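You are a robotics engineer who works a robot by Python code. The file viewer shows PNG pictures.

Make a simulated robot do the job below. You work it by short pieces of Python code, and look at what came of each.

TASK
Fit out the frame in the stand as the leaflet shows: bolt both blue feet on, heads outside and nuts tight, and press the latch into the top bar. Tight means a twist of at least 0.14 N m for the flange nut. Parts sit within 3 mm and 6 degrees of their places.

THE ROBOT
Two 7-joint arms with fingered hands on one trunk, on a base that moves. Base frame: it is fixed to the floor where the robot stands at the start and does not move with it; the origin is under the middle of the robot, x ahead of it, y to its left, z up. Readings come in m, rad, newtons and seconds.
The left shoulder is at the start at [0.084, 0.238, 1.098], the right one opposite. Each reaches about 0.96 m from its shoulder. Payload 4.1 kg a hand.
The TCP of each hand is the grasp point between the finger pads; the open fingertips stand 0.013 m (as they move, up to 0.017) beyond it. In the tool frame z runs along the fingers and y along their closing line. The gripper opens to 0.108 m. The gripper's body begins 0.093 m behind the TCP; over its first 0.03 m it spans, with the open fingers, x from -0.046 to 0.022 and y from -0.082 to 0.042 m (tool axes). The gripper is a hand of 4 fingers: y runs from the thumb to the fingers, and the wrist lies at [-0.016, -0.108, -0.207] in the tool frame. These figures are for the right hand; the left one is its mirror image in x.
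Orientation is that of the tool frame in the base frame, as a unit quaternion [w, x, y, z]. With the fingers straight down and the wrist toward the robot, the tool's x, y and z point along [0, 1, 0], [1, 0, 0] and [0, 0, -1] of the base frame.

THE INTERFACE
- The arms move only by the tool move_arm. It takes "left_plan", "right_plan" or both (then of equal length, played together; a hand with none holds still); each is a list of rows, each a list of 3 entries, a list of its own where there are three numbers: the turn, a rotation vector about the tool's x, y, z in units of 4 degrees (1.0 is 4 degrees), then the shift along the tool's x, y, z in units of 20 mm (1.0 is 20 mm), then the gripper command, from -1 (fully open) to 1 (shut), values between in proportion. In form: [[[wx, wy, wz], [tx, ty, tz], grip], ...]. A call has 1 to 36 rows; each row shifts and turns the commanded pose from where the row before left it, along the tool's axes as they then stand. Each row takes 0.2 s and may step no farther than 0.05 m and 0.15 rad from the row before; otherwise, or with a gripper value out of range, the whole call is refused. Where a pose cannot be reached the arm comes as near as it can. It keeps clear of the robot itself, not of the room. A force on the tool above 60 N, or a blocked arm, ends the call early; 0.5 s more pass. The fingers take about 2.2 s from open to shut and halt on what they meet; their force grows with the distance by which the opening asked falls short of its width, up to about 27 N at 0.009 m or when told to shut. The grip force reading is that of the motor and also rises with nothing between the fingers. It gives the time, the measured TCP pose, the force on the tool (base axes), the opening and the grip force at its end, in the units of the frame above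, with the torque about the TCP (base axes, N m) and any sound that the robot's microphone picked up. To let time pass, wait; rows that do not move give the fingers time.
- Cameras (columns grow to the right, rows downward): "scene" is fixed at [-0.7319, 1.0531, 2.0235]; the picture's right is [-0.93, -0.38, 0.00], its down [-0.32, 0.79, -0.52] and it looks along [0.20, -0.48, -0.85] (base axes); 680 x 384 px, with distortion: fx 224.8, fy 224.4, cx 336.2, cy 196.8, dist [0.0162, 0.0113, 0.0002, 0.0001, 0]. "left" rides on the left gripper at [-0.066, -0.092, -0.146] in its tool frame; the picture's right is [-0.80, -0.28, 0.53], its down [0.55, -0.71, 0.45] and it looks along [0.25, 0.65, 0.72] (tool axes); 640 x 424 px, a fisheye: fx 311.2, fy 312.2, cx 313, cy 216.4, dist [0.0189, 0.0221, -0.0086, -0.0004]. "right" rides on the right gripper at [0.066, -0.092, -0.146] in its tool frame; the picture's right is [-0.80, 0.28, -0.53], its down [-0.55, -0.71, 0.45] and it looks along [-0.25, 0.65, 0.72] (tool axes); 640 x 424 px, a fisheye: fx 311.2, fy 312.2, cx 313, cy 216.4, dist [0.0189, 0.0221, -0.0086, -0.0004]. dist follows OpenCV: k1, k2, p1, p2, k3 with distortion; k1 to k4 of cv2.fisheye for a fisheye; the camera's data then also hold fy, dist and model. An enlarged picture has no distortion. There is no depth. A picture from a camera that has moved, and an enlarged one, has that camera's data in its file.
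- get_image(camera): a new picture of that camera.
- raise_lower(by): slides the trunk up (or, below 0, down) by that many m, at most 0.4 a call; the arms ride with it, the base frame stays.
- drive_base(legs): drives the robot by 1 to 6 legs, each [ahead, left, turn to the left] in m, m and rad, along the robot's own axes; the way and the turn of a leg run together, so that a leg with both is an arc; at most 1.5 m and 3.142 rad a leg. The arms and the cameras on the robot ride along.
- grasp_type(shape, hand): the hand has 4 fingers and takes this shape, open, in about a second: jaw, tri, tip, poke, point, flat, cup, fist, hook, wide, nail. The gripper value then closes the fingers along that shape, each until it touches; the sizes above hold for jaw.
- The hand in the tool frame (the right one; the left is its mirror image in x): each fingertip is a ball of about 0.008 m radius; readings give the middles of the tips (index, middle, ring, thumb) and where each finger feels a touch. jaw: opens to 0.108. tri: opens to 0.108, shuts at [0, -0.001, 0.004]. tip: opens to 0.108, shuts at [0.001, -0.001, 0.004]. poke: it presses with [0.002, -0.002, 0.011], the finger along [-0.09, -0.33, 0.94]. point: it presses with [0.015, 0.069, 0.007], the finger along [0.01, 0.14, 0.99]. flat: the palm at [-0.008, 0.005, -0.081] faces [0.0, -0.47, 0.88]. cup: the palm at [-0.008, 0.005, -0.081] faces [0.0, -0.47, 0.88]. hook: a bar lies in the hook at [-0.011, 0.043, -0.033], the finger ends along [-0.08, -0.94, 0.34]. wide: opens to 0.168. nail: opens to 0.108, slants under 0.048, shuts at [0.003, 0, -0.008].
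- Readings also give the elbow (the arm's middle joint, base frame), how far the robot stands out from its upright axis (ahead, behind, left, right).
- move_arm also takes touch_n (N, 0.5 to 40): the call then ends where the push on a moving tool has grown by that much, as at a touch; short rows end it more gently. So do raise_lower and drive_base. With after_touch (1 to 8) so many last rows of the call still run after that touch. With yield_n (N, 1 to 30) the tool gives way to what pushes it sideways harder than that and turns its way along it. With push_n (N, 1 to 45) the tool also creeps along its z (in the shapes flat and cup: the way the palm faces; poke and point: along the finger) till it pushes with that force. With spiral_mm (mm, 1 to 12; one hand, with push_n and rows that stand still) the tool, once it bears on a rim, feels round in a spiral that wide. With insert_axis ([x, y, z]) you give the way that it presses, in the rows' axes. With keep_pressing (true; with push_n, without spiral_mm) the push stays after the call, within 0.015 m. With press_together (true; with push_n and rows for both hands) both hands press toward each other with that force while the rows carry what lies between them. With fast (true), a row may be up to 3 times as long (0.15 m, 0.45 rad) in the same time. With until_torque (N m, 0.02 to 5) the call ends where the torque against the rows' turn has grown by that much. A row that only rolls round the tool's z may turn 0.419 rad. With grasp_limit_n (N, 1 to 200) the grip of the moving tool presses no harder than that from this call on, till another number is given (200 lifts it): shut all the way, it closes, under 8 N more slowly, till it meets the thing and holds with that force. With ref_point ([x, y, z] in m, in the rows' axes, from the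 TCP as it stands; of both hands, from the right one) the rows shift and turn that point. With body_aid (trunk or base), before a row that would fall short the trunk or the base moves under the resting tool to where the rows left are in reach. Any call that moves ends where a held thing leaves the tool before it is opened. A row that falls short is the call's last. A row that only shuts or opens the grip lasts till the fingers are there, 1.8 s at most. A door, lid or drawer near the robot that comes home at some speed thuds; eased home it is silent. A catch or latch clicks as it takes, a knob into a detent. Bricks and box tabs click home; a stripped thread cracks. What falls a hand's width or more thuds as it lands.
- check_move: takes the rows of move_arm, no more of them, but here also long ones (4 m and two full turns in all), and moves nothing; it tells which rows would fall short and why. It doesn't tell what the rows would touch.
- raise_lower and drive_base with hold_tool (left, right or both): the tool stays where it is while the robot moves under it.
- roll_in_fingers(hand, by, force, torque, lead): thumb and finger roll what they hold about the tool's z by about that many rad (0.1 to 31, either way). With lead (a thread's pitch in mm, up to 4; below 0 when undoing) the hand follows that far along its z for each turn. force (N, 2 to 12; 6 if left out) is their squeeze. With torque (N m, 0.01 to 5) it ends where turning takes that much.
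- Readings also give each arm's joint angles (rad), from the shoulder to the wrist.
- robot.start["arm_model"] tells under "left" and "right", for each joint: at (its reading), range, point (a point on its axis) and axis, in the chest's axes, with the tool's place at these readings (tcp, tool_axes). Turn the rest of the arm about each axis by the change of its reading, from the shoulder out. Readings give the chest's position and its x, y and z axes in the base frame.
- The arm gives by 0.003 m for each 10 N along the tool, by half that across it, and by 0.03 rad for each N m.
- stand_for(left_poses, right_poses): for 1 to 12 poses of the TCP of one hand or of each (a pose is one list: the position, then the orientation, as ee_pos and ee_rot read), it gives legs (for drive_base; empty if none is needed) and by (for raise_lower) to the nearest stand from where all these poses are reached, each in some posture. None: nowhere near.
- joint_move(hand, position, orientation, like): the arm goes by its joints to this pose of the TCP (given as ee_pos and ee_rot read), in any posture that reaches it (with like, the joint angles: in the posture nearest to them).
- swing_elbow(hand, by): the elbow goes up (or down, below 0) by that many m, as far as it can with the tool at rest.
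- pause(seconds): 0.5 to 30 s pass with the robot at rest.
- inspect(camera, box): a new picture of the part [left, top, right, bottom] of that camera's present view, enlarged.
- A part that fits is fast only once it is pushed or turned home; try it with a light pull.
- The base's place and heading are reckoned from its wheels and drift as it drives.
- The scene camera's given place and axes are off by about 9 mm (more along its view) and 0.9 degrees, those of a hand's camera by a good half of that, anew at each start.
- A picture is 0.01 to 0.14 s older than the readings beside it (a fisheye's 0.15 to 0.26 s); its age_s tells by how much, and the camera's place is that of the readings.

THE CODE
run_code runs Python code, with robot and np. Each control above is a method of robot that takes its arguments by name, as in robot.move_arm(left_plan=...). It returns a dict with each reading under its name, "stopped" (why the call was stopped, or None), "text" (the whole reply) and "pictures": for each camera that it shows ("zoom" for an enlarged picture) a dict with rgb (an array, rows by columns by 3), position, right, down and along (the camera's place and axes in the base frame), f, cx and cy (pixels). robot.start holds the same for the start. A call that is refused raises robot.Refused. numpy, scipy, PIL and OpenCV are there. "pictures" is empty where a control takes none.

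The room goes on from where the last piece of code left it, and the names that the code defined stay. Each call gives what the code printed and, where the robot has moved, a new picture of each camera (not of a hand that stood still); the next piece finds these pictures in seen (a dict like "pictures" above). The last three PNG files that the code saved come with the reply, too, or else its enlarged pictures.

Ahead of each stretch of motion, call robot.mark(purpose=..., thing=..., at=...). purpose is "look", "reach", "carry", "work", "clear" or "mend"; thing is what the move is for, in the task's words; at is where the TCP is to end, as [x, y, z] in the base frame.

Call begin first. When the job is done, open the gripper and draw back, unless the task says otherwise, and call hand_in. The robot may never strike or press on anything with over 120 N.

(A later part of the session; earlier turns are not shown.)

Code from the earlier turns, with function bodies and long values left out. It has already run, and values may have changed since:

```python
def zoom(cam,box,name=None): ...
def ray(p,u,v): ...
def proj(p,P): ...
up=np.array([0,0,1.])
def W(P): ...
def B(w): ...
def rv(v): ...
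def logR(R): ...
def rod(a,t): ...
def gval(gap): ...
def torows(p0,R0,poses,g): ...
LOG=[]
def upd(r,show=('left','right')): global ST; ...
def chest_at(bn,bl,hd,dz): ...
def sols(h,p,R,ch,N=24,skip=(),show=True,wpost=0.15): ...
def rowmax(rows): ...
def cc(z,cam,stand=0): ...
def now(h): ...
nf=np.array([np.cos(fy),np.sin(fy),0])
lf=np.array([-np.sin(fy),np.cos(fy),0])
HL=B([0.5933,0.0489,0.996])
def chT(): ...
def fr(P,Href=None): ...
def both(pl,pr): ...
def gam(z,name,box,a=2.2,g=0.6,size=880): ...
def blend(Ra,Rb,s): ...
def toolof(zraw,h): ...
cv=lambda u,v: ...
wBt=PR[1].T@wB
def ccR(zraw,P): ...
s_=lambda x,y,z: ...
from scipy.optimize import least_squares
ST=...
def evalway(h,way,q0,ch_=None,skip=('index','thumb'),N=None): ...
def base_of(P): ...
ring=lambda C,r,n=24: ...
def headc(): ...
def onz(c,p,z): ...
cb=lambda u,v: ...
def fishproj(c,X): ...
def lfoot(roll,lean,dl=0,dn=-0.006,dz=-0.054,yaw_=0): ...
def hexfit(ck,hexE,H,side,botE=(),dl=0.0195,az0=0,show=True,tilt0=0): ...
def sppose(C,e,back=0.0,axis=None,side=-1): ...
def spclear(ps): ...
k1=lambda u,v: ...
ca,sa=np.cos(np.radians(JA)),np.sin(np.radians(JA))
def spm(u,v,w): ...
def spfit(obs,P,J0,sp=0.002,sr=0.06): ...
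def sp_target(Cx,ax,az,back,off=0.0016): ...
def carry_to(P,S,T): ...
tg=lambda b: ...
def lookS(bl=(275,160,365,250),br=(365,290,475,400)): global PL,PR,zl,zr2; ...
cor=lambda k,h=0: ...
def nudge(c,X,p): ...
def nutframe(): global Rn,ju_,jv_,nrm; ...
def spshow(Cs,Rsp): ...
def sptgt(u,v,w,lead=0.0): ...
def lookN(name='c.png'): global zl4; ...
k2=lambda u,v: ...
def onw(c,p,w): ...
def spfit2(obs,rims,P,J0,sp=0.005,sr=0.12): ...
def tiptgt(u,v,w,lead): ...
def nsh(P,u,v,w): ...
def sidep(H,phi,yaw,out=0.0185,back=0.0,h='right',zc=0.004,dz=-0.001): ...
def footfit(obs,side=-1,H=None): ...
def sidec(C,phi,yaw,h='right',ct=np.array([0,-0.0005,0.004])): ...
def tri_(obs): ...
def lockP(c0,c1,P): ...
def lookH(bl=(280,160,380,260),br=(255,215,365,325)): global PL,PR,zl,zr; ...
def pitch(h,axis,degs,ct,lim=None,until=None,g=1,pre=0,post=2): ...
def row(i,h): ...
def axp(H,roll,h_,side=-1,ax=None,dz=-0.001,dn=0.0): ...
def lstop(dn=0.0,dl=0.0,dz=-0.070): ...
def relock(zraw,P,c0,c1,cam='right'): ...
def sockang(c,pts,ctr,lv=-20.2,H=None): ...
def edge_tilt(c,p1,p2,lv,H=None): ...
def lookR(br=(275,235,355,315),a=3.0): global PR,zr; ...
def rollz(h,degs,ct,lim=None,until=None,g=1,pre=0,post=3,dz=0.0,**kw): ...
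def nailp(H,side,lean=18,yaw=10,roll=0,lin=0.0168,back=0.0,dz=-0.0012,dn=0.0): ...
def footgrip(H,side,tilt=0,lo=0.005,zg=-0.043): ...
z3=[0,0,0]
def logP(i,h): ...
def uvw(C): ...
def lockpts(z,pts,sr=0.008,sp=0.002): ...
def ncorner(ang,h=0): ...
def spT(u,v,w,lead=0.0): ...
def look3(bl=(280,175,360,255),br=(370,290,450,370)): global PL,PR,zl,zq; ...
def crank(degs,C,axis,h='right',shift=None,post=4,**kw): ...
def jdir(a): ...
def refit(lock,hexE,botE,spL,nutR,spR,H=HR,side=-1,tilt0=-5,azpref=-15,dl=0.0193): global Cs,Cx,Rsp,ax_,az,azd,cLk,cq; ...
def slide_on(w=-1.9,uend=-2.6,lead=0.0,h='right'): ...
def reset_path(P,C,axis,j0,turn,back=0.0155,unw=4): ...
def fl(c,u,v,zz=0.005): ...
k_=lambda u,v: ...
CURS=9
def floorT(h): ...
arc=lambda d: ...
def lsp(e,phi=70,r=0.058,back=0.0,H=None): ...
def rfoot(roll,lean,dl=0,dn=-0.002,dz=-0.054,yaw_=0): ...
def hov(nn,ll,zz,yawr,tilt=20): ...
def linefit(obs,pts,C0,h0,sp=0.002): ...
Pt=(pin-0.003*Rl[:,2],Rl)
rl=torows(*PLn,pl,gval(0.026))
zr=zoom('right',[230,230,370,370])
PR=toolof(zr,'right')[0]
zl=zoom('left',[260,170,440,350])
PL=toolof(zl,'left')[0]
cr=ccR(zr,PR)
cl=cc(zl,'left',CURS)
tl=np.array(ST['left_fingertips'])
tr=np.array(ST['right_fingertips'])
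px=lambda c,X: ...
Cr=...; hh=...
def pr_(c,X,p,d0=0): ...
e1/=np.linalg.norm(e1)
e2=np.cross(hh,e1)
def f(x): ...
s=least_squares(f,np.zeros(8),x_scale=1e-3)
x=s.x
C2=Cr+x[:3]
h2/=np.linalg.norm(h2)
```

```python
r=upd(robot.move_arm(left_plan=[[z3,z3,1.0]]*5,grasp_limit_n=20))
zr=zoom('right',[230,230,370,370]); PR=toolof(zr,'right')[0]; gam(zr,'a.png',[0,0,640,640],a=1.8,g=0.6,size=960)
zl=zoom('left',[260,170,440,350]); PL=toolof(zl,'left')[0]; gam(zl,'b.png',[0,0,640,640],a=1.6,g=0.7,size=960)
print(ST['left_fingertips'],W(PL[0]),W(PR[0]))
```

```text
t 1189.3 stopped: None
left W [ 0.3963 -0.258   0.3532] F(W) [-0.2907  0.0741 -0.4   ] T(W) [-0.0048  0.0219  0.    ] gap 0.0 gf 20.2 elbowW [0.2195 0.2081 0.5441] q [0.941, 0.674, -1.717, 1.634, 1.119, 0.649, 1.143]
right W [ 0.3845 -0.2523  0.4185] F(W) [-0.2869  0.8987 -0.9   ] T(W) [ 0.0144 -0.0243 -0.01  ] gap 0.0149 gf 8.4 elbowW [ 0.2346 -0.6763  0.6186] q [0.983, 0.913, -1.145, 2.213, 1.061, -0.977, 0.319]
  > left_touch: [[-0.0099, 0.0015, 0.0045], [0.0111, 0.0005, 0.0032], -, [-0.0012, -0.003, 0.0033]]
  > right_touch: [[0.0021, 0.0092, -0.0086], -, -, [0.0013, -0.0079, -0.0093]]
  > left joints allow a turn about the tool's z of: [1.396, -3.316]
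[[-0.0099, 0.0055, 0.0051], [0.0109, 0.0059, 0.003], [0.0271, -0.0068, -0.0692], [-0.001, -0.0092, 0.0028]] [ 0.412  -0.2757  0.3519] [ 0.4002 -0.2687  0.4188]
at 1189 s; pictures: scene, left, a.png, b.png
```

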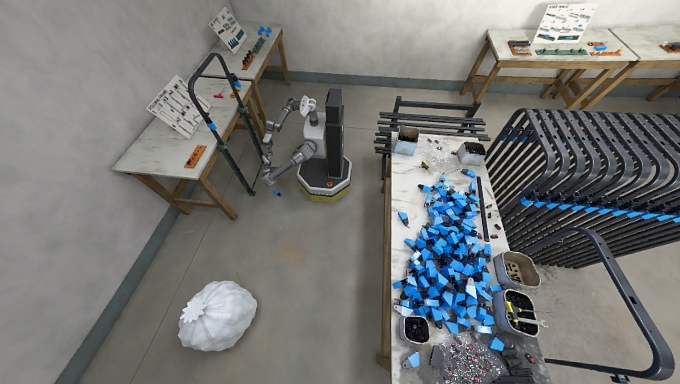

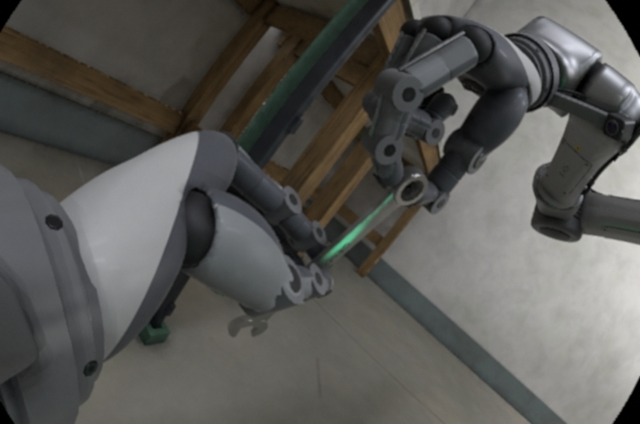

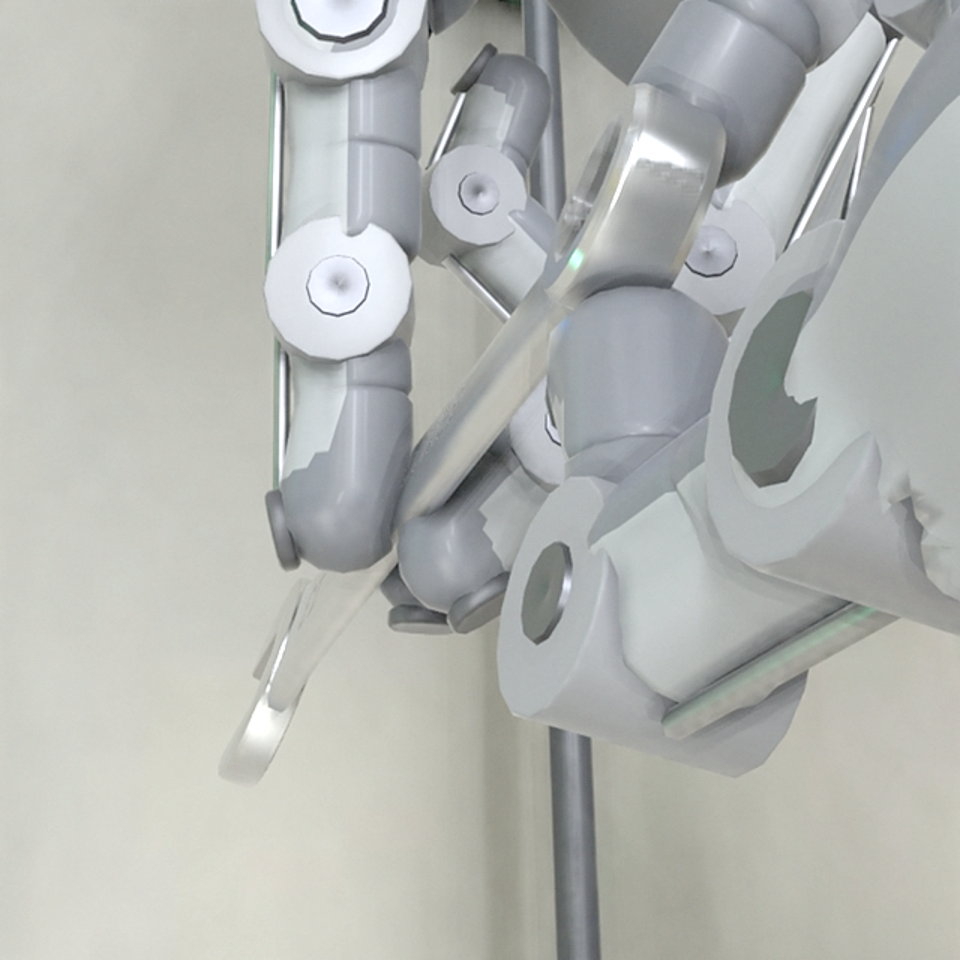

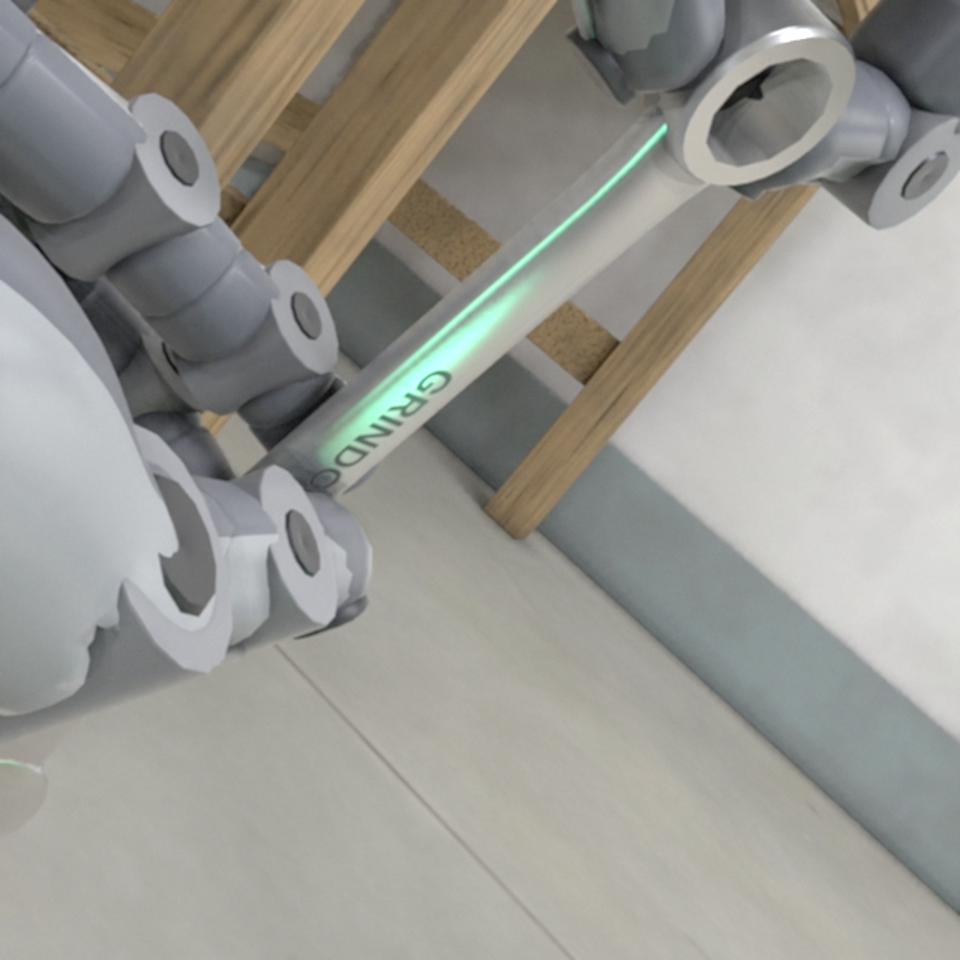

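```python
zr=zoom('right',[230,230,370,370]); PR=toolof(zr,'right')[0]; zl=zoom('left',[260,170,440,350]); PL=toolof(zl,'left')[0]
cr=ccR(zr,PR); cl=cc(zl,'left',CURS); tl=np.array(ST['left_fingertips']); tr=np.array(ST['right_fingertips'])
print('left tips in right cam',px(cr,[PL[0]+PL[1]@t for t in tl]).tolist(),'right tips in left cam',px(cl,[PR[0]+PR[1]@t for t in tr[[0,3]]]).tolist())
print('left tips in left cam',px(cl,[PL[0]+PL[1]@t for t in tl]).tolist())
def f(x):
    dd=x[5:8]; C=Cr+x[:3]; h=hh+x[3]*e1+x[4]*e2; h/=np.linalg.norm(h); r=[]
    for c,p,d0 in [(cl,(500,298),0),(cl,(400,387),0),(cr,(497,385),dd),(cr,(440,470),dd),(cr,(335,620),dd)]:
        o,d=ray(c,*cv(*p)); nn=np.cross(d,h); nn/=np.linalg.norm(nn); r.append((C-o-d0)@nn/0.0005)
    r+=pr_(cl,C,(757,84))+pr_(cr,C,(640,195),dd)+pr_(cr,PL[0]+PL[1]@tl[3],(343,510),dd)+pr_(cr,PL[0]+PL[1]@tl[0],(455,555),dd)+pr_(cl,PR[0]+dd+PR[1]@tr[0],(663,32))
    r+=list((PR[1].T@(C-PR[0]-dd)-np.array([0.0063,-0.0005,-0.0085]))/0.0012)
    r.append(((PL[1].T@(C+0.079*h-PL[0]))[1]+0.001)/0.0005)
    return np.r_[r,dd/0.004]
s=least_squares(f,np.zeros(8),x_scale=1e-3); x=s.x; print(s.fun.round(1)); C2=Cr+x[:3]; h2=hh+x[3]*e1+x[4]*e2; h2/=np.linalg.norm(h2)
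print('offset in left tool',(PL[1].T@x[5:8]*1000).round(1),'handle in left tool',(PL[1].T@(C2+0.079*h2-PL[0])*1000).round(1),(PL[1].T@h2).round(3))
z=zoom('right',[265,285,325,345]); gam(z,'a.png',[0,0,640,640],a=1.8,g=0.8,size=960)
z=zoom('left',[295,235,355,295]); gam(z,'b.png',[0,0,640,640],a=1.8,g=0.8,size=960)
```

```text
left tips in right cam [[458.0, 551.0], [436.0, 563.0], [509.0, 91.0], [340.0, 499.0]] right tips in left cam [[663.0, 24.0], [783.0, 124.0]]
left tips in left cam [[332.0, 443.0], [197.0, 515.0], [-329.0, 471.0], [302.0, 567.0]]
[-0.6  0.2 -0.7 -0.1  0.5  0.1  0.  -0.2 -0.4 -0.4 -0.5 -0.3  0.6  0.1  1.1 -0.4  0.4  0.6  0.5  0.6  0.6  1.5 -0.8  0.4 -0.1  0.2 -0.1]
offset in left tool [ 0.2 -0.6 -0.7] handle in left tool [ 0.1 -0.8 -1.2] [ 0.981 -0.02   0.19 ]
at 1189 s; pictures: a.png, b.png
```

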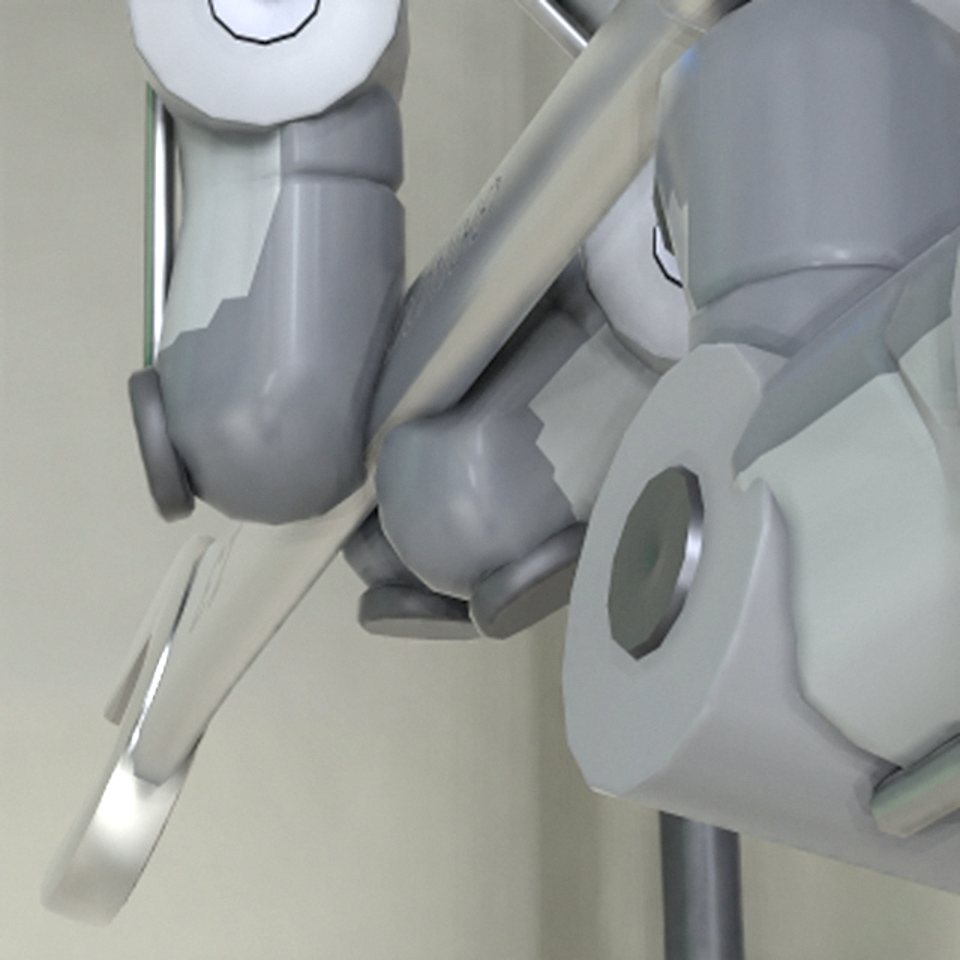

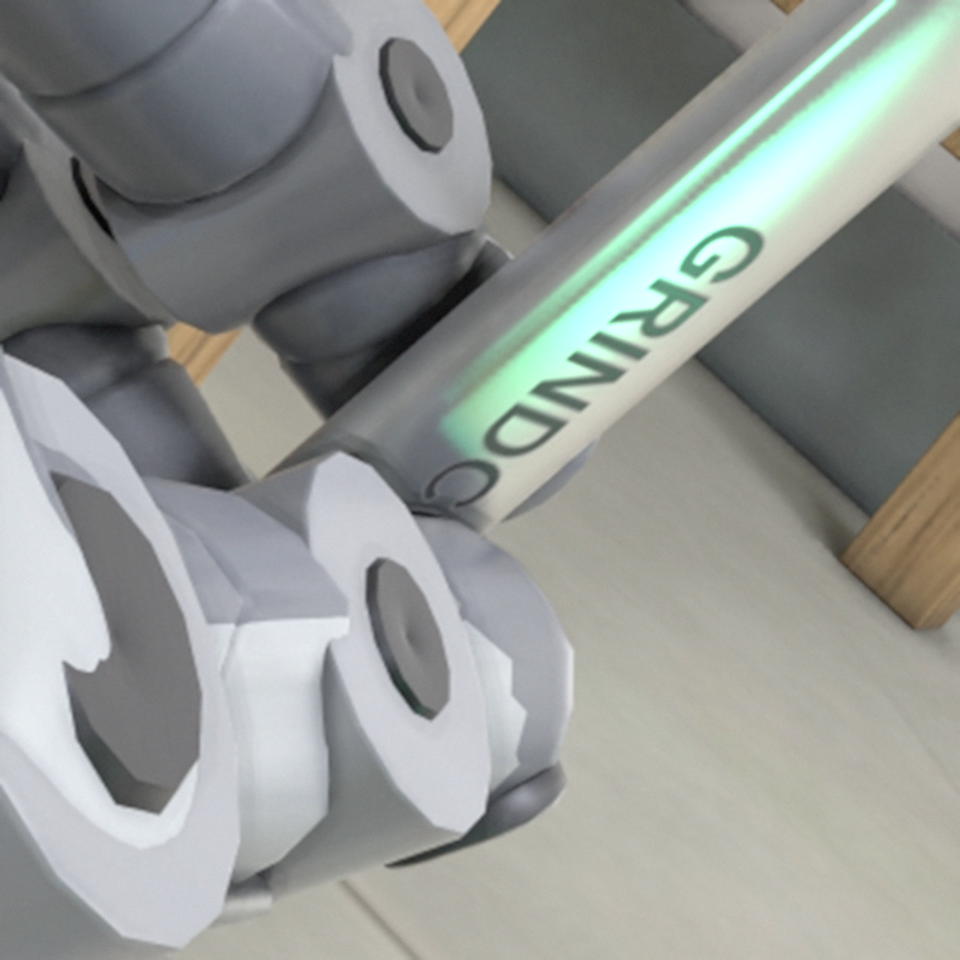

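```python
g12=gval(0.013)
r=upd(robot.move_arm(left_plan=[[z3,z3,g12]]*2+[[z3,s_(0,0,-4.5),g12]]+[[z3,z3,g12]]*2))
r=upd(robot.move_arm(left_plan=[[z3,z3,1.0]]*4))
zr=zoom('right',[230,230,370,370]); PR=toolof(zr,'right')[0]; gam(zr,'a.png',[0,0,640,640],a=1.8,g=0.6,size=960)
zl=zoom('left',[260,170,440,350]); PL=toolof(zl,'left')[0]; gam(zl,'b.png',[0,0,640,640],a=1.6,g=0.7,size=960)
print(ST['left_fingertips'],W(PL[0]),W(PR[0]))
```

```text
t 1191.2 stopped: None
left W [ 0.3991 -0.2547  0.3525] F(W) [-0.2926 -0.3382  0.1   ] T(W) [-0.0025 -0.0097  0.03  ] gap 0.0134 gf 0.0 elbowW [0.2206 0.2085 0.5485] q [0.944, 0.677, -1.723, 1.628, 1.112, 0.658, 1.155]
right W [ 0.3845 -0.2523  0.4184] F(W) [ 0.779  0.627 -0.3  ] T(W) [-0.0048  0.0219  0.01  ] gap 0.0149 gf 7.8 elbowW [ 0.2346 -0.6763  0.6186] q [0.984, 0.913, -1.145, 2.211, 1.061, -0.977, 0.318]
  > right_touch: [[0.0022, 0.0085, -0.0088], -, -, [0.0021, -0.0091, -0.0085]]
  > left joints allow a turn about the tool's z of: [1.396, -3.316]
t 1193.3 stopped: None
left W [ 0.3989 -0.2546  0.3524] F(W) [-0.6327 -0.4579 -1.4   ] T(W) [-0.0025 -0.0097  0.    ] gap 0.0018 gf 20.1 elbowW [0.2206 0.2085 0.5485] q [0.944, 0.677, -1.723, 1.628, 1.112, 0.66, 1.155]
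right W [ 0.3846 -0.2524  0.4184] F(W) [ 0.532 -0.342 -0.9  ] T(W) [ 0.0608  0.0361 -0.02  ] gap 0.0149 gf 8.1 elbowW [ 0.2346 -0.6763  0.6186] q [0.983, 0.913, -1.145, 2.211, 1.061, -0.977, 0.318]
  > left_touch: [[-0.0097, 0.0029, 0.0038], [0.0091, 0.001, 0.0046], -, [-0.001, -0.0037, 0.0036]]
  > right_touch: [[0.0016, 0.009, -0.0079], -, -, [0.0018, -0.0087, -0.0093]]
  > left joints allow a turn about the tool's z of: [1.396, -3.316]
[[-0.0092, 0.007, 0.0033], [0.0093, 0.006, 0.0036], [0.0272, -0.0046, -0.0706], [-0.0006, -0.0083, 0.0027]] [ 0.4141 -0.2737  0.3517] [ 0.4003 -0.2688  0.4188]
at 1193 s; pictures: scene, left, a.png, b.png
```

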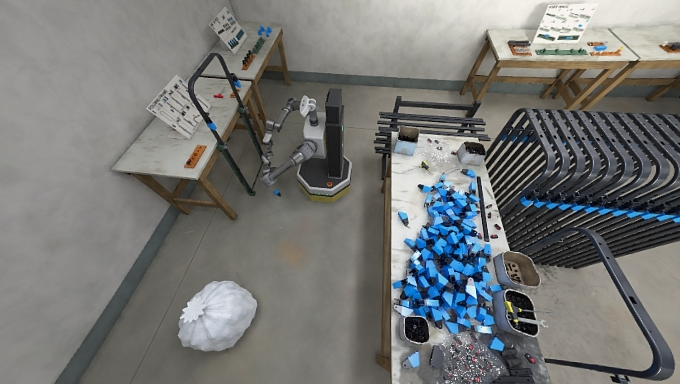

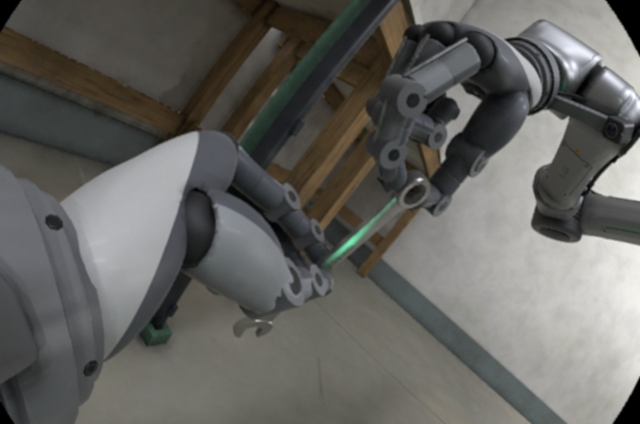

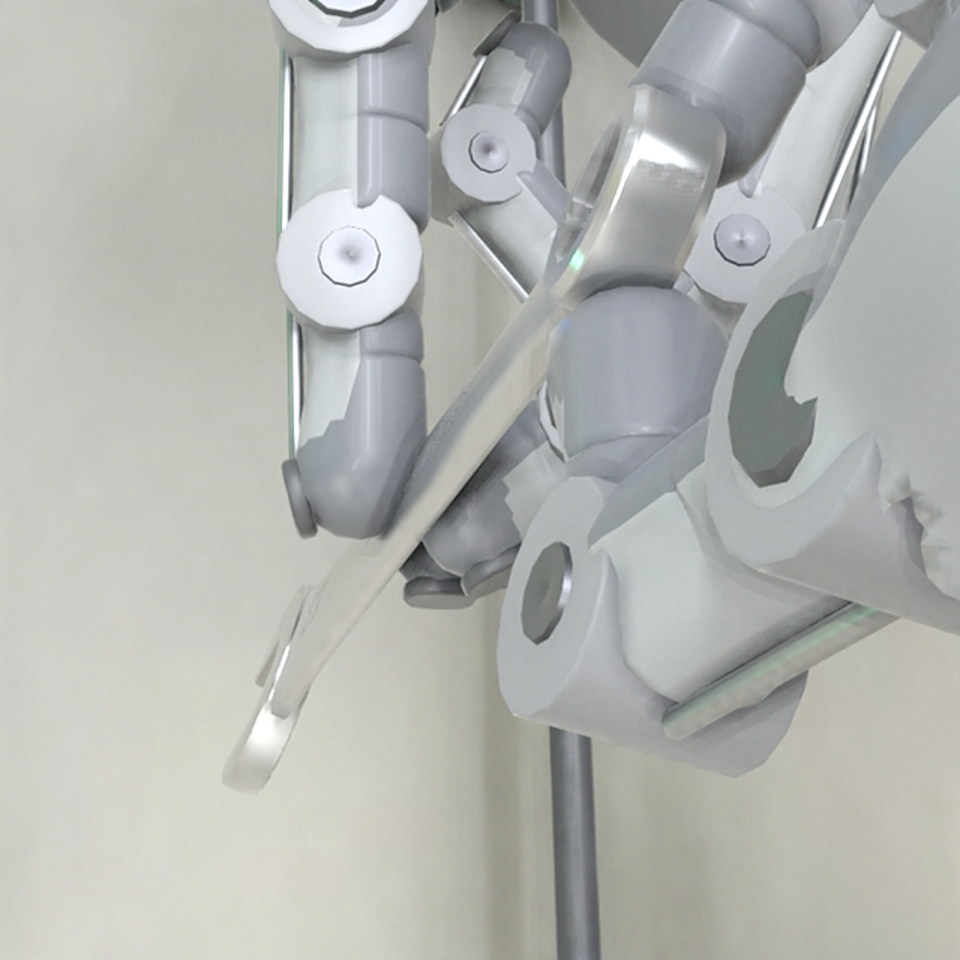

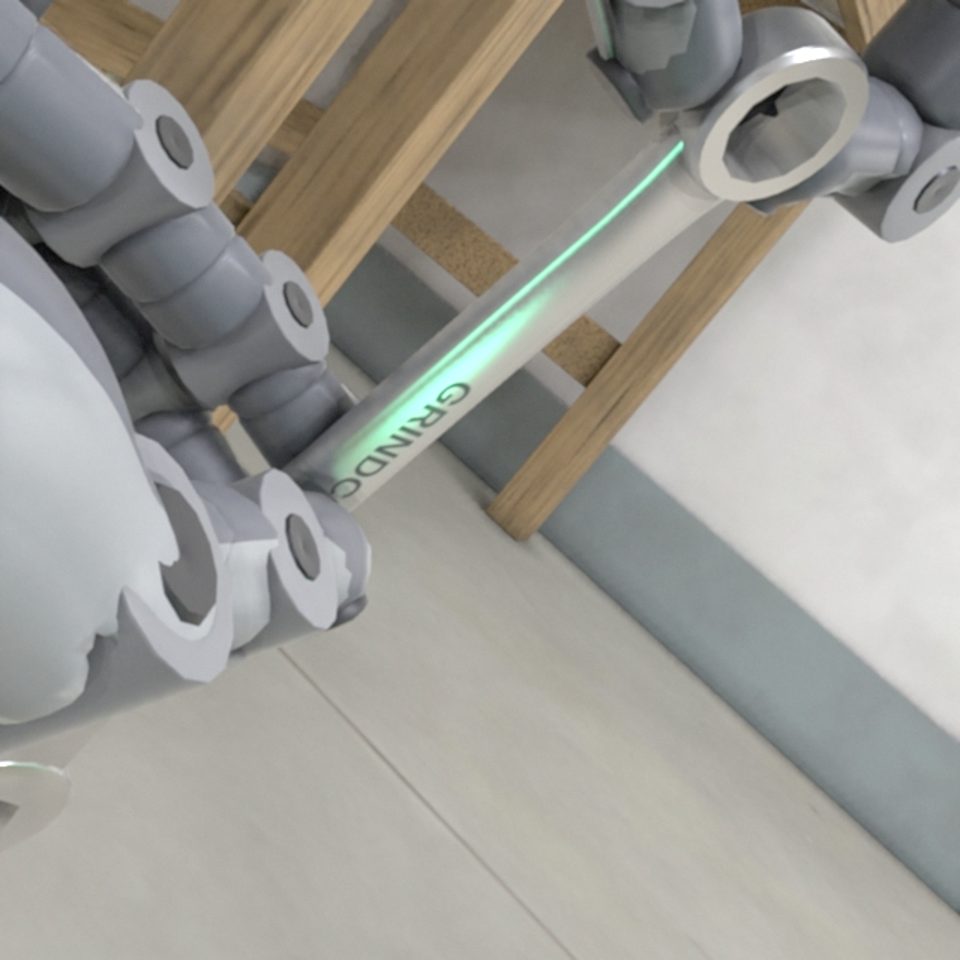

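```python
g34=gval(0.034); PRn=now('right')
robot.mark(purpose='clear',thing='spanner',at=base_of(PRn[0]+0.045*up))
r=upd(robot.move_arm(right_plan=[[z3,z3,g34]]*3+[[z3,s_(0,0,-8),g34],[z3,s_(0,-3,-16),g34],[z3,s_(0,-6,-14),g34],[z3,s_(0,-4,-7),g34]]+[[z3,z3,g34]]))
zl=zoom('left',[215,160,445,390]); PL=toolof(zl,'left')[0]; gam(zl,'b.png',[0,0,640,640],a=1.6,g=0.7,size=960)
print(ST['left_fingertips'],W(PL[0]))
```

```text
t 1196.4 stopped: None
left W [ 0.3989 -0.2547  0.3523] F(W) [-1.14  -0.019 -0.3  ] T(W) [-0.0025 -0.0097  0.    ] gap 0.0018 gf 20.1 elbowW [0.2206 0.2085 0.5485] q [0.944, 0.677, -1.723, 1.628, 1.112, 0.658, 1.155]
right W [ 0.3805 -0.2621  0.4652] F(W) [-0.0019 -0.4123  0.3   ] T(W) [-0.0219 -0.0048 -0.04  ] gap 0.035 gf 0.0 elbowW [ 0.2326 -0.6883  0.6519] q [1.042, 0.979, -1.091, 2.274, 1.168, -1.012, 0.33]
  > left_touch: [[-0.0088, 0.0019, 0.0037], [0.009, 0.0011, 0.0044], -, [-0.0004, -0.0028, 0.0026]]
  > right joints allow a turn about the tool's z of: [2.269, -3.491]
[[-0.0092, 0.007, 0.0033], [0.0102, 0.0064, 0.0037], [0.0272, -0.0035, -0.0712], [-0.0007, -0.0082, 0.0016]] [ 0.4142 -0.2737  0.3516]
at 1196 s; pictures: scene, right, b.png
```

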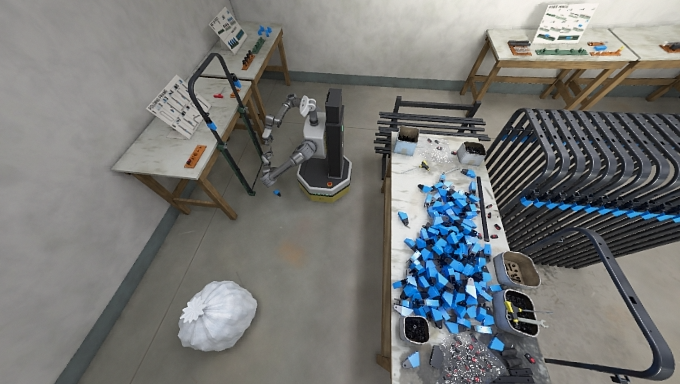

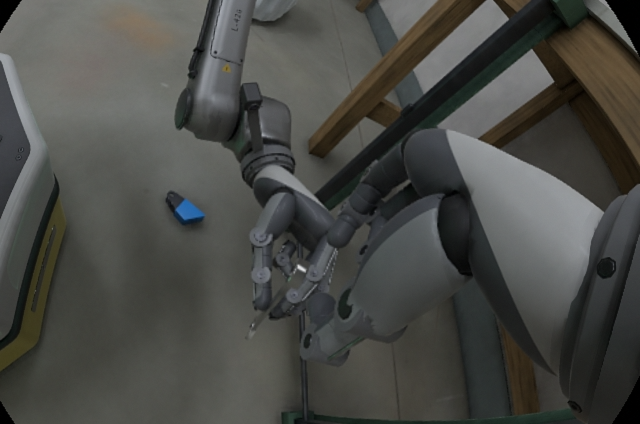

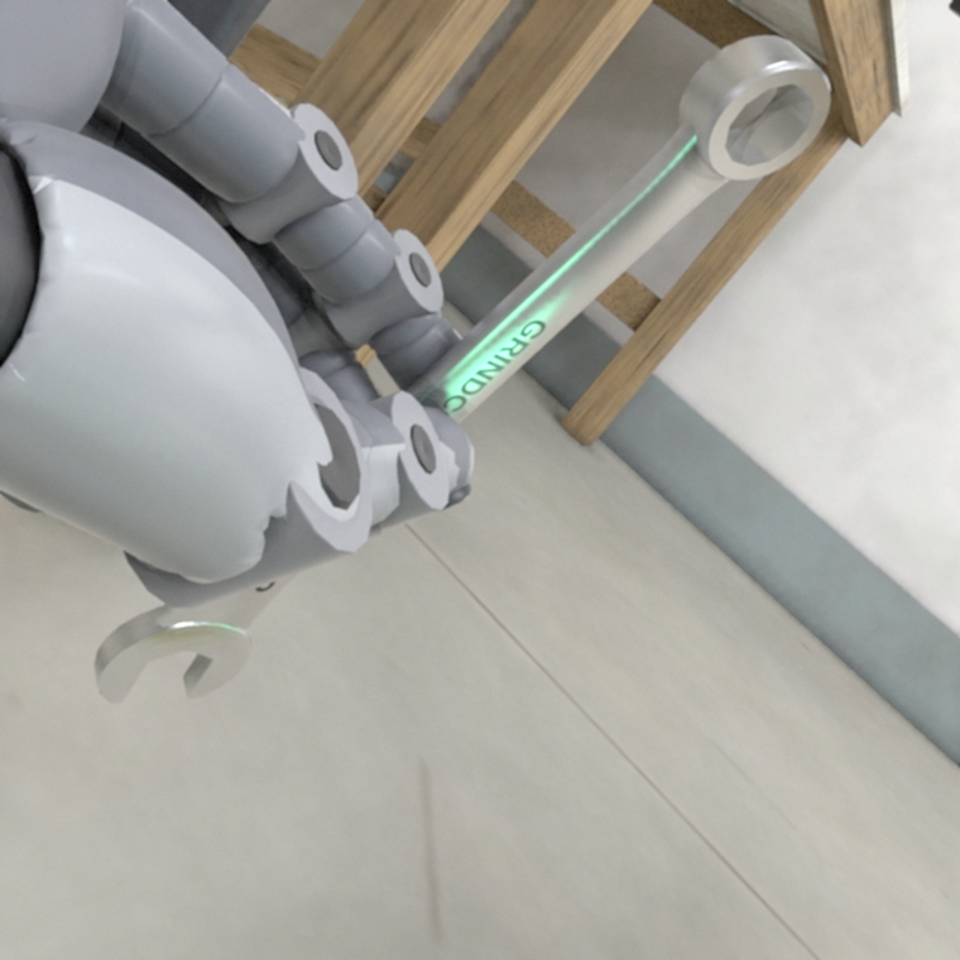

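```python
zj=zoom('left',[222,295,282,355]); gam(zj,'a.png',[0,0,640,640],a=1.8,g=1.3,size=960)
zg=zoom('left',[385,160,445,220]); gam(zg,'b.png',[0,0,640,640],a=1.5,g=0.9,size=960)
print(ca,sa,wBt)
```

```text
0.9612616959383189 0.27563735581699916 [ 0.0033 -0.0024  0.0033]
at 1196 s; pictures: a.png, b.png
```

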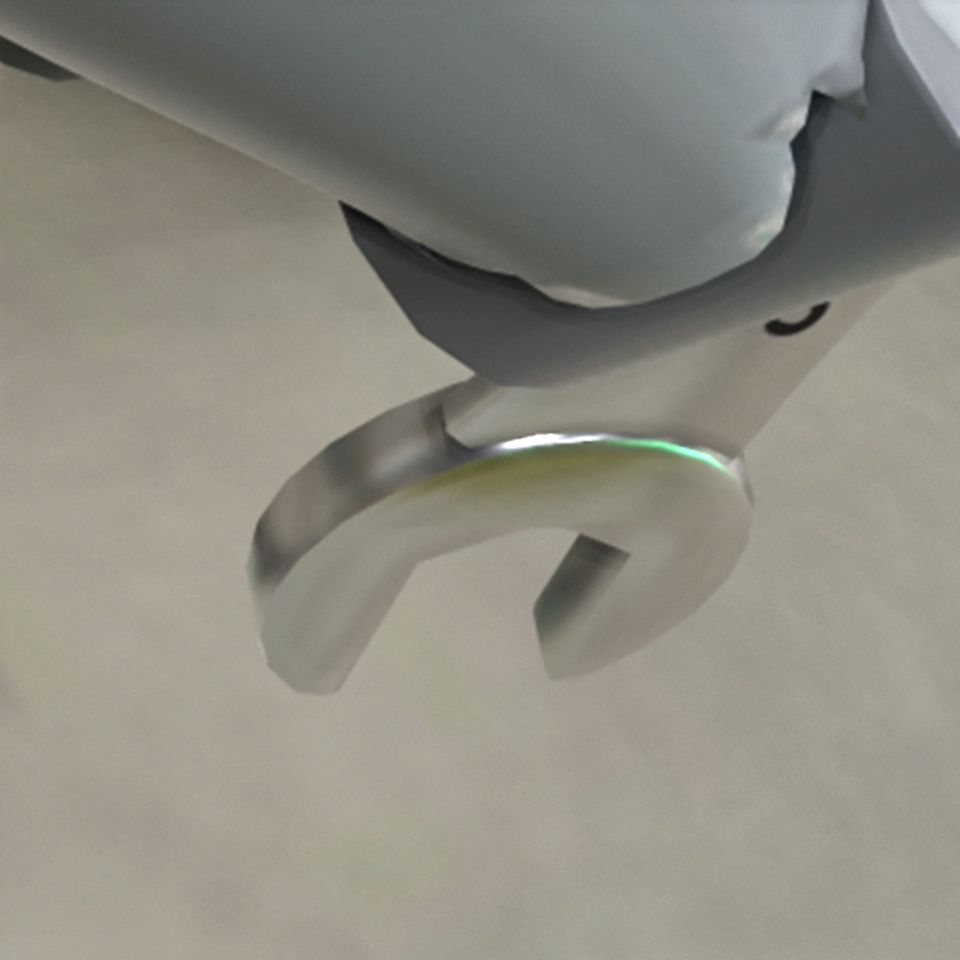

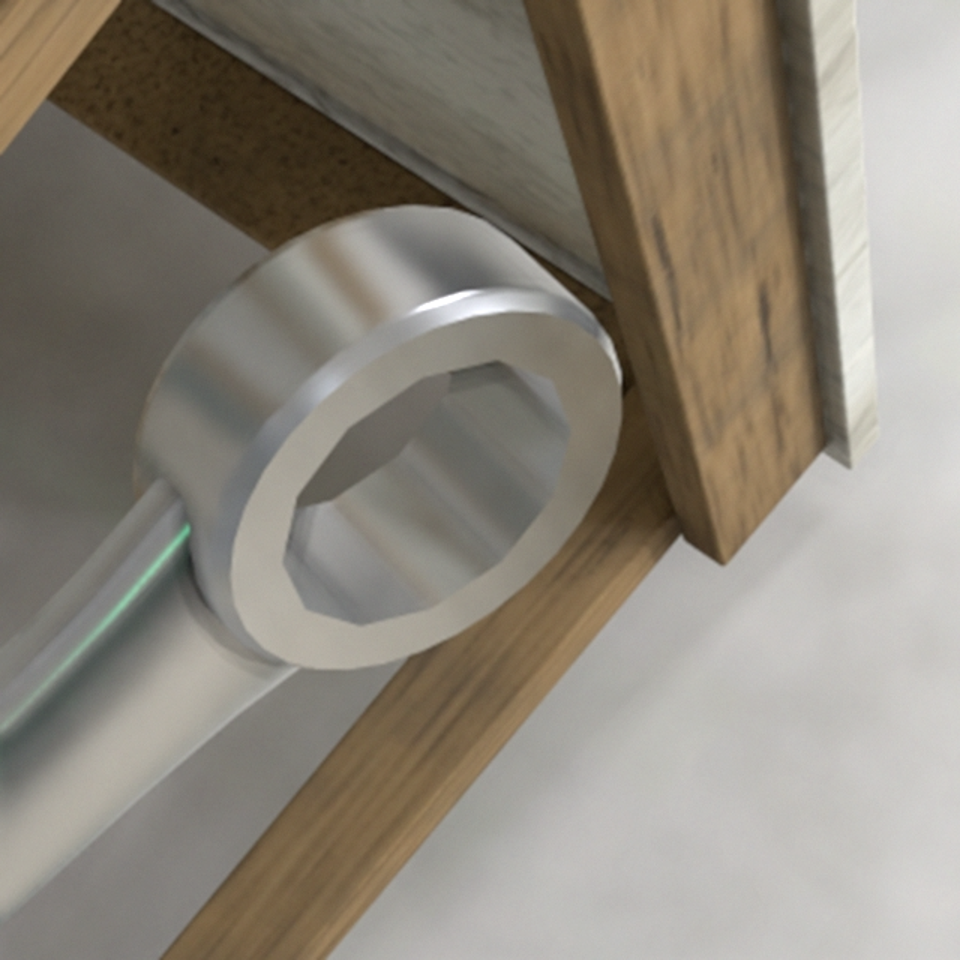

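```python
def jm(u,v,w): return np.array([ca*u-sa*v,sa*u+ca*v,w])*1e-3     # jaw axes -> spanner axes (h, m, N), from the seat
JP={'pt':jm(10.2,7,3),'ph':jm(-3.75,6.65,3),'mh':jm(-3.75,-6.65,3),'mt':jm(10.2,-7,3),'ptf':jm(10.2,7,-3),'phf':jm(-3.75,6.65,-3),'mhf':jm(-3.75,-6.65,-3),'mtf':jm(10.2,-7,-3)}
def sfit(obs,P,S0,sp=0.003,sr=0.1,ring=None,y0=-0.0007,sy=0.0005,show=True):
    """S0: (seat, axes) in the tool frame"""
    def mk(x): return S0[0]+x[:3],rv(x[3:6])@S0[1]
    def f(x):
        C,R=mk(x); r=[]
        for c,p,m_ in obs:
            o,d=ray(c,*cv(*p)); Y=P[0]+P[1]@(C+R@m_)-o; r+=list((Y-d*(Y@d))/0.0002)
        if ring is not None:
            for p in ring[1]:
                o,d=ray(ring[0],*cv(*p)); o=R.T@(P[1].T@(o-P[0])-C); d=R.T@P[1].T@d; X=o+d*(0.0045-o[2])/d[2]; r.append((np.hypot(X[0]+0.149+x[6],X[1])-0.0075)/0.00015)
        r.append((R[:,2]@(np.array([0,y0,0.0035])-C))/sy)
        return np.r_[r,x[:3]/sp,x[3:6]/sr,x[6]/0.0015]
    s=least_squares(f,np.zeros(7),x_scale=1e-3,loss='soft_l1'); C,R=mk(s.x)
    if show:
        g=R.T@(np.array([0,y0,0.0035])-C)*1000
        print('res',np.round(np.linalg.norm(s.fun[:3*len(obs)].reshape(-1,3),axis=1)*0.2,2),np.round(s.fun[3*len(obs):-7],1),'dL %.1f'%(s.x[6]*1000),'\nseat',(C*1000).round(1),'h',R[:,0].round(3),'N',R[:,2].round(3),'pinch on spanner',g.round(1))
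    return C,R
h0=np.array([0.98,0,0.2]); N0=np.array([0,-1.,0]); S0=(np.array([0,-0.0007,0.003])+0.070*h0,np.stack([h0,np.cross(N0,h0),N0],1))
cj=cc(zj,'left',CURS); cg=cc(zg,'left',CURS)
ringp=[(497,361),(550,380),(571,428),(363,625),(306,608),(283,560),(299,494),(352,425),(425,377)]
SL=sfit([(cj,(337,692),JP['mt']),(cj,(417,562),JP['mh']),(cj,(630,553),JP['ph']),(cj,(555,680),JP['pt']),(cj,(534,608),JP['ptf'])],PL,S0,ring=(cg,ringp))
```

```text
res [0.19 0.14 0.04 0.18 0.82] [-0.2 -0.2 -0.2 -0.7 -0.2  0.1  0.  -0.1 -0.3  0.5] dL 0.1 
seat [68.9 -7.1 18.2] h [ 0.979 -0.094  0.181] N [-0.084 -0.995 -0.063] pinch on spanner [-70.7  -1.9   0.3]
at 1196 s; pictures: none, as the robot has not moved
```

```python
def spw(C,N,j):
    j=j-N*(j@N); j=j/np.linalg.norm(j); v=np.cross(N,j); return C,np.stack([ca*j-sa*v,sa*j+ca*v,N],1)
def toolfor(Sw,S): R=Sw[1]@S[1].T; return Sw[0]-R@S[0],R
def spin(P,S): return P[0]+P[1]@S[0],P[1]@S[1]
def lnut(a,back=0.0,tilt=0):
    Rt=rod(nf,np.radians(tilt)); j=Rt@jdir(a); return toolfor(spw(HL-0.001*up+Rt@(-0.0177*lf)-(0.0026+back)*j,Rt@lf,j),SL)
for bn,dz in ((-0.01,0.02),(0.011,0.1),(-0.01,0.08)):
    c_=chest_at(bn,-0.205,0,dz); print('==',bn,dz)
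    for a in (30,-5,-38):
        print(' a',a,fr(lnut(a,tilt=5)[0],HL)); o=sols('left',*lnut(a,tilt=5),c_,skip=('index','thumb'),show=False)
        for t in o[:2]: print('   ',t[0].round(2),'m %.2f'%t[1],t[2].round(2),t[3])
    print(' brake'); o=sols('right',*rfoot(12,5),c_,skip=('index','thumb'),show=False)
    for t in o[:2]: print('   ',t[0].round(2),'m %.2f'%t[1],t[2].round(2),t[3])
```

```text
== -0.01 0.02
 a 30 [-55.7 -13.6 -51.3]
    [ 0.34  1.25 -0.25  2.15 -1.7   0.78  1.79] m 0.36 [0.17 0.39 1.01] (np.float64(0.046), 'fist', 'footL')
    [ 0.78  1.58 -0.92  2.17 -1.6   0.35  1.86] m 0.34 [0.18 0.4  1.15] (np.float64(0.046), 'fist', 'footL')
 a -5 [-73.7 -17.1 -10.6]
    [ 0.98  1.41 -0.82  1.92 -1.17  1.06  1.99] m 0.59 [0.25 0.38 1.14] (np.float64(0.042), 'fist', 'loopL')
    [ 1.36  1.53 -1.36  1.96 -0.99  0.84  1.85] m 0.56 [0.24 0.37 1.21] (np.float64(0.042), 'fist', 'loopL')
 a -38 [-66.2 -20.7  30.7]
    [ 1.48  1.28 -1.43  1.54 -0.7   1.38  2.01] m 0.63 [0.32 0.32 1.21] (np.float64(0.007), 'palm', 'legL')
    [ 1.23  1.2  -1.01  1.5  -0.89  1.53  2.16] m 0.48 [0.33 0.32 1.15] (np.float64(0.007), 'palm', 'legL')
 brake
    [ 1.16  0.21 -1.46  0.87 -2.17 -1.19 -2.39] m 0.61 [ 0.43 -0.42  0.97] (np.float64(0.017), 'fist', 'legL')
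    [ 0.83  0.12 -1.13  1.17  0.53  0.89  0.65] m 0.52 [ 0.36 -0.42  0.86] (np.float64(0.017), 'fist', 'legL')
== 0.011 0.1
 a 30 [-55.7 -13.6 -51.3]
    [ 0.23  1.28 -0.41  2.16 -1.81  0.56  1.76] m 0.35 [0.17 0.39 1.09] (np.float64(0.046), 'fist', 'footL')
    [ 0.91  1.56 -1.56  2.29 -0.51 -0.22  0.51] m 0.22 [0.21 0.4  1.22] (np.float64(0.046), 'fist', 'footL')
 a -5 [-73.7 -17.1 -10.6]
    [ 0.71  1.35 -0.69  1.99 -1.34  1.01  1.99] m 0.52 [0.25 0.38 1.16] (np.float64(0.042), 'fist', 'loopL')
    [ 0.96  1.47 -1.06  2.01 -1.21  0.81  1.91] m 0.51 [0.25 0.38 1.22] (np.float64(0.042), 'fist', 'loopL')
 a -38 [-66.2 -20.7  30.7]
    [ 1.23  1.27 -1.27  1.63 -0.84  1.3   2.03] m 0.71 [0.33 0.34 1.23] (np.float64(0.007), 'palm', 'legL')
    [ 0.9   1.13 -0.56  1.96  2.06 -1.53 -0.57] m 0.48 [0.33 0.33 1.14] (np.float64(0.007), 'palm', 'legL')
 brake
    [ 0.75  0.04 -1.17  0.96  0.44  1.07  0.66] m 0.44 [ 0.35 -0.4   0.92] (np.float64(0.017), 'fist', 'legL')
    [ 0.64 -0.09 -0.86  0.85  0.01  1.09  0.87] m 0.32 [ 0.32 -0.36  0.9 ] (np.float64(0.017), 'fist', 'legL')
== -0.01 0.08
 a 30 [-55.7 -13.6 -51.3]
    [ 0.3   1.26 -0.39  2.12 -1.76  0.62  1.74] m 0.40 [0.16 0.39 1.07] (np.float64(0.046), 'fist', 'footL')
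    [ 1.02  1.56 -1.61  2.28 -0.39 -0.19  0.45] m 0.24 [0.2  0.39 1.22] (np.float64(0.046), 'fist', 'footL')
 a -5 [-73.7 -17.1 -10.6]
    [ 0.9   1.4  -0.9   1.94 -1.23  0.94  1.94] m 0.58 [0.24 0.38 1.18] (np.float64(0.042), 'fist', 'loopL')
    [ 1.36  1.5  -1.53  1.97 -1.    0.69  1.77] m 0.54 [0.25 0.37 1.26] (np.float64(0.042), 'fist', 'loopL')
 a -38 [-66.2 -20.7  30.7]
    [ 1.15  1.19 -1.05  1.53 -0.93  1.44  2.09] m 0.57 [0.33 0.33 1.18] (np.float64(0.007), 'palm', 'legL')
    [ 1.02  1.15 -0.66  1.87  2.11 -1.52 -0.61] m 0.49 [0.32 0.33 1.15] (np.float64(0.007), 'palm', 'legL')
 brake
    [ 0.8   0.04 -1.17  0.93  0.47  1.07  0.69] m 0.44 [ 0.35 -0.39  0.91] (np.float64(0.017), 'fist', 'legL')
    [ 0.69 -0.1  -0.81  0.81 -0.01  1.09  0.91] m 0.30 [ 0.31 -0.35  0.89] (np.float64(0.017), 'fist', 'legL')
at 1196 s; pictures: none, as the robot has not moved
```

```python
PLn=now('left'); PRn=now('right'); ch=chT()
bn0=W(ch[0])[0]-0.0048; dn_=-0.005-bn0; off=-dn_*nf-0.4*up+(W(ch[0])[1]+0.205)*lf; print(bn0,dn_)
Lp=lnut(15,back=0.045); Rp=rfoot(12,5,dl=0.055)
Lq=(Lp[0]+off,Lp[1]); Rq=(Rp[0]+off,Rp[1]); print(W(Lq[0]),W(Rq[0]))
print(np.degrees(np.linalg.norm(logR(PLn[1].T@Lq[1]))),np.degrees(np.linalg.norm(logR(PRn[1].T@Rq[1]))))
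Lm=(B([0.43,-0.10,0.42]),blend(PLn[1],Lq[1],0.4)); Rm_=(B([0.40,-0.27,0.52]),blend(PRn[1],Rq[1],0.55))
pl=evalway('left',[PLn,Lm,Lq],ST['left_joint angles'],N=24); pr=evalway('right',[PRn,Rm_,Rq],ST['right_joint angles'],N=24)
print(both(pl,pr)); rl=torows(*PLn,pl,1.0); rr=torows(*PRn,pr,gval(0.004)); print(rowmax(rl),rowmax(rr))
print(robot.check_move(left_plan=rl,right_plan=rr)['text'])
print([round(min(np.linalg.norm(a[0]+a[1]@(SL[0]-s*SL[1][:,0])-b[0]) for s in np.linspace(-0.012,0.16,10)),3) for a,b in zip(pl,pr)])
```

```text
-0.13424303443750593 0.12924303443750593
[0.3539 0.0247 0.5505] [ 0.4616 -0.0328  0.5421]
126.29580913669604 95.83184519885525
left 24 err 0.000 margin 0.21 [ 1.79  1.72 -2.21  2.3  -0.76  0.14  1.22] clear (np.float64(0.112), 'palm', 'standL') 8 qend [ 1.79  1.72 -2.21  2.3  -0.76  0.14  1.22] elbow [0.04 0.38 0.85]
right 24 err 0.000 margin 0.25 [ 0.95  1.03 -1.02  2.27  1.22 -0.82  0.23] clear (np.float64(0.119), 'fist', 'standL') 23 qend [ 0.54 -0.08 -0.21  1.35  2.33 -0.96 -1.45] elbow [ 0.15 -0.4   0.4 ]
(np.float64(0.099), 'fist', 'index', 19)
(np.float64(0.09583816090894297), np.float64(0.020327555603177422)) (np.float64(0.07821284774510895), np.float64(0.021899597368630484))
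every row is in reach
left fingertips at the last pose, as now bent (base frame): [[0.304, 0.114, 0.543], [0.318, 0.117, 0.555], [0.28, 0.12, 0.623], [0.306, 0.129, 0.55]]
right fingertips at the last pose, as now bent (base frame): [[0.435, 0.087, 0.566], [0.45, 0.049, 0.533], [0.468, 0.046, 0.525], [0.426, 0.088, 0.517]]
[np.float64(0.032), np.float64(0.04), np.float64(0.053), np.float64(0.067), np.float64(0.082), np.float64(0.097), np.float64(0.113), np.float64(0.13), np.float64(0.146), np.float64(0.16), np.float64(0.172), np.float64(0.179), np.float64(0.18), np.float64(0.174), np.float64(0.166), np.float64(0.157), np.float64(0.146), np.float64(0.134), np.float64(0.121), np.float64(0.108), np.float64(0.095), np.float64(0.086), np.float64(0.081), np.float64(0.081)]
at 1196 s; pictures: scene
```

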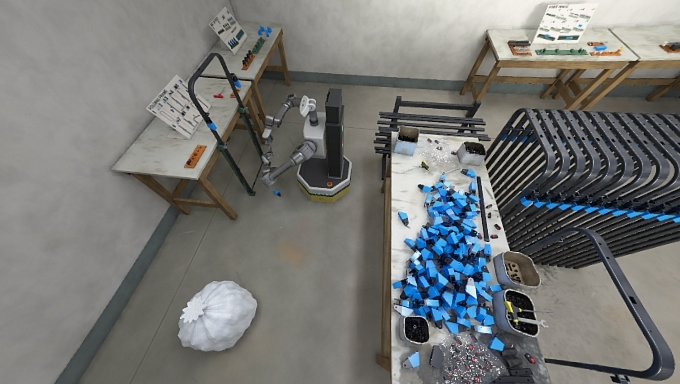

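```python
robot.mark(purpose='carry',thing='spanner',at=base_of(Lp[0]))
r=upd(robot.grasp_type(shape='tip',hand='right'),())
r=upd(robot.raise_lower(by=0.4),())
print(ST.get('left_touch'),LOG[-1].get('left_touch'))
PLn=now('left'); PRn=now('right'); ch=chT(); print(W(ch[0]))
U=lambda P:(P[0]+0.4*up,P[1])
pl=evalway('left',[PLn,U(Lm),U(Lq)],ST['left_joint angles'],N=21); pr=evalway('right',[PRn,U(Rm_),U(Rq)],ST['right_joint angles'],N=21)
rl=torows(*PLn,pl,1.0); rr=torows(*PRn,pr,gval(0.004)); print(rowmax(rl),rowmax(rr))
if LOG[-1].get('left_touch'):
    r=upd(robot.move_arm(left_plan=rl,right_plan=rr))
zl=zoom('left',[215,160,445,390]); PL=toolof(zl,'left')[0]; gam(zl,'b.png',[0,0,640,640],a=1.6,g=0.7,size=960)
```

```text
t 1197.3 stopped: None
  > left_touch: [[-0.0087, 0.0016, 0.0041], [0.0096, 0.0006, 0.0036], -, [-0.0005, -0.0024, 0.003]]
t 1202.8 stopped: None
  > left_touch: [[-0.0101, 0.002, 0.0036], [0.0085, 0.0015, 0.0036], -, [-0.0012, -0.0025, 0.0036]]
[[-0.0101, 0.002, 0.0036], [0.0085, 0.0015, 0.0036], None, [-0.0012, -0.0025, 0.0036]] [[-0.0101, 0.002, 0.0036], [0.0085, 0.0015, 0.0036], None, [-0.0012, -0.0025, 0.0036]]
[-0.1272 -0.2137  1.1135]
left 21 err 0.000 margin 0.20 [ 1.85  1.73 -2.27  2.31 -0.72  0.13  1.18] clear (np.float64(0.088), 'wrist', 'footL') 6 qend [ 1.85  1.73 -2.27  2.31 -0.72  0.13  1.18] elbow [0.04 0.38 1.25]
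right 21 err 0.000 margin 0.24 [ 0.93  1.05 -1.01  2.28  1.23 -0.78  0.22] clear (np.float64(0.111), 'wrist', 'footR') 13 qend [ 0.53 -0.08 -0.22  1.37  2.33 -0.95 -1.44] elbow [ 0.16 -0.4   0.8 ]
(np.float64(0.11016868413772461), np.float64(0.023349122560028083)) (np.float64(0.08986426034979245), np.float64(0.025161992897941878))
t 1208.3 stopped: None
left W [0.3284 0.0421 0.952 ] F(W) [0.6327 0.4579 0.1   ] T(W) [ 0.0192 -0.0462  0.    ] gap 0.0025 gf 20.2 elbowW [0.0027 0.3778 1.2716] q [2.084, 1.714, -2.592, 2.41, -0.262, 0.019, 0.682]
right W [ 0.4407 -0.0141  0.9421] F(W) [-0.2679 -0.2413  0.1   ] T(W) [-0.0365 -0.0217  0.03  ] gap 0.0025 gf 0.0 elbowW [ 0.1502 -0.4003  0.7997] q [0.548, -0.031, -0.269, 1.367, 2.405, -0.916, -1.48]
  > left_touch: [[-0.0099, 0.0015, 0.0036], [0.0096, 0.0, 0.0044], -, [-0.0003, -0.0034, 0.0039]]
  > left joints allow a turn about the tool's z of: [0.0, 0.0]
  > right joints allow a turn about the tool's z of: [1.396, -2.094]
at 1208 s; pictures: scene, right, left, b.png
```

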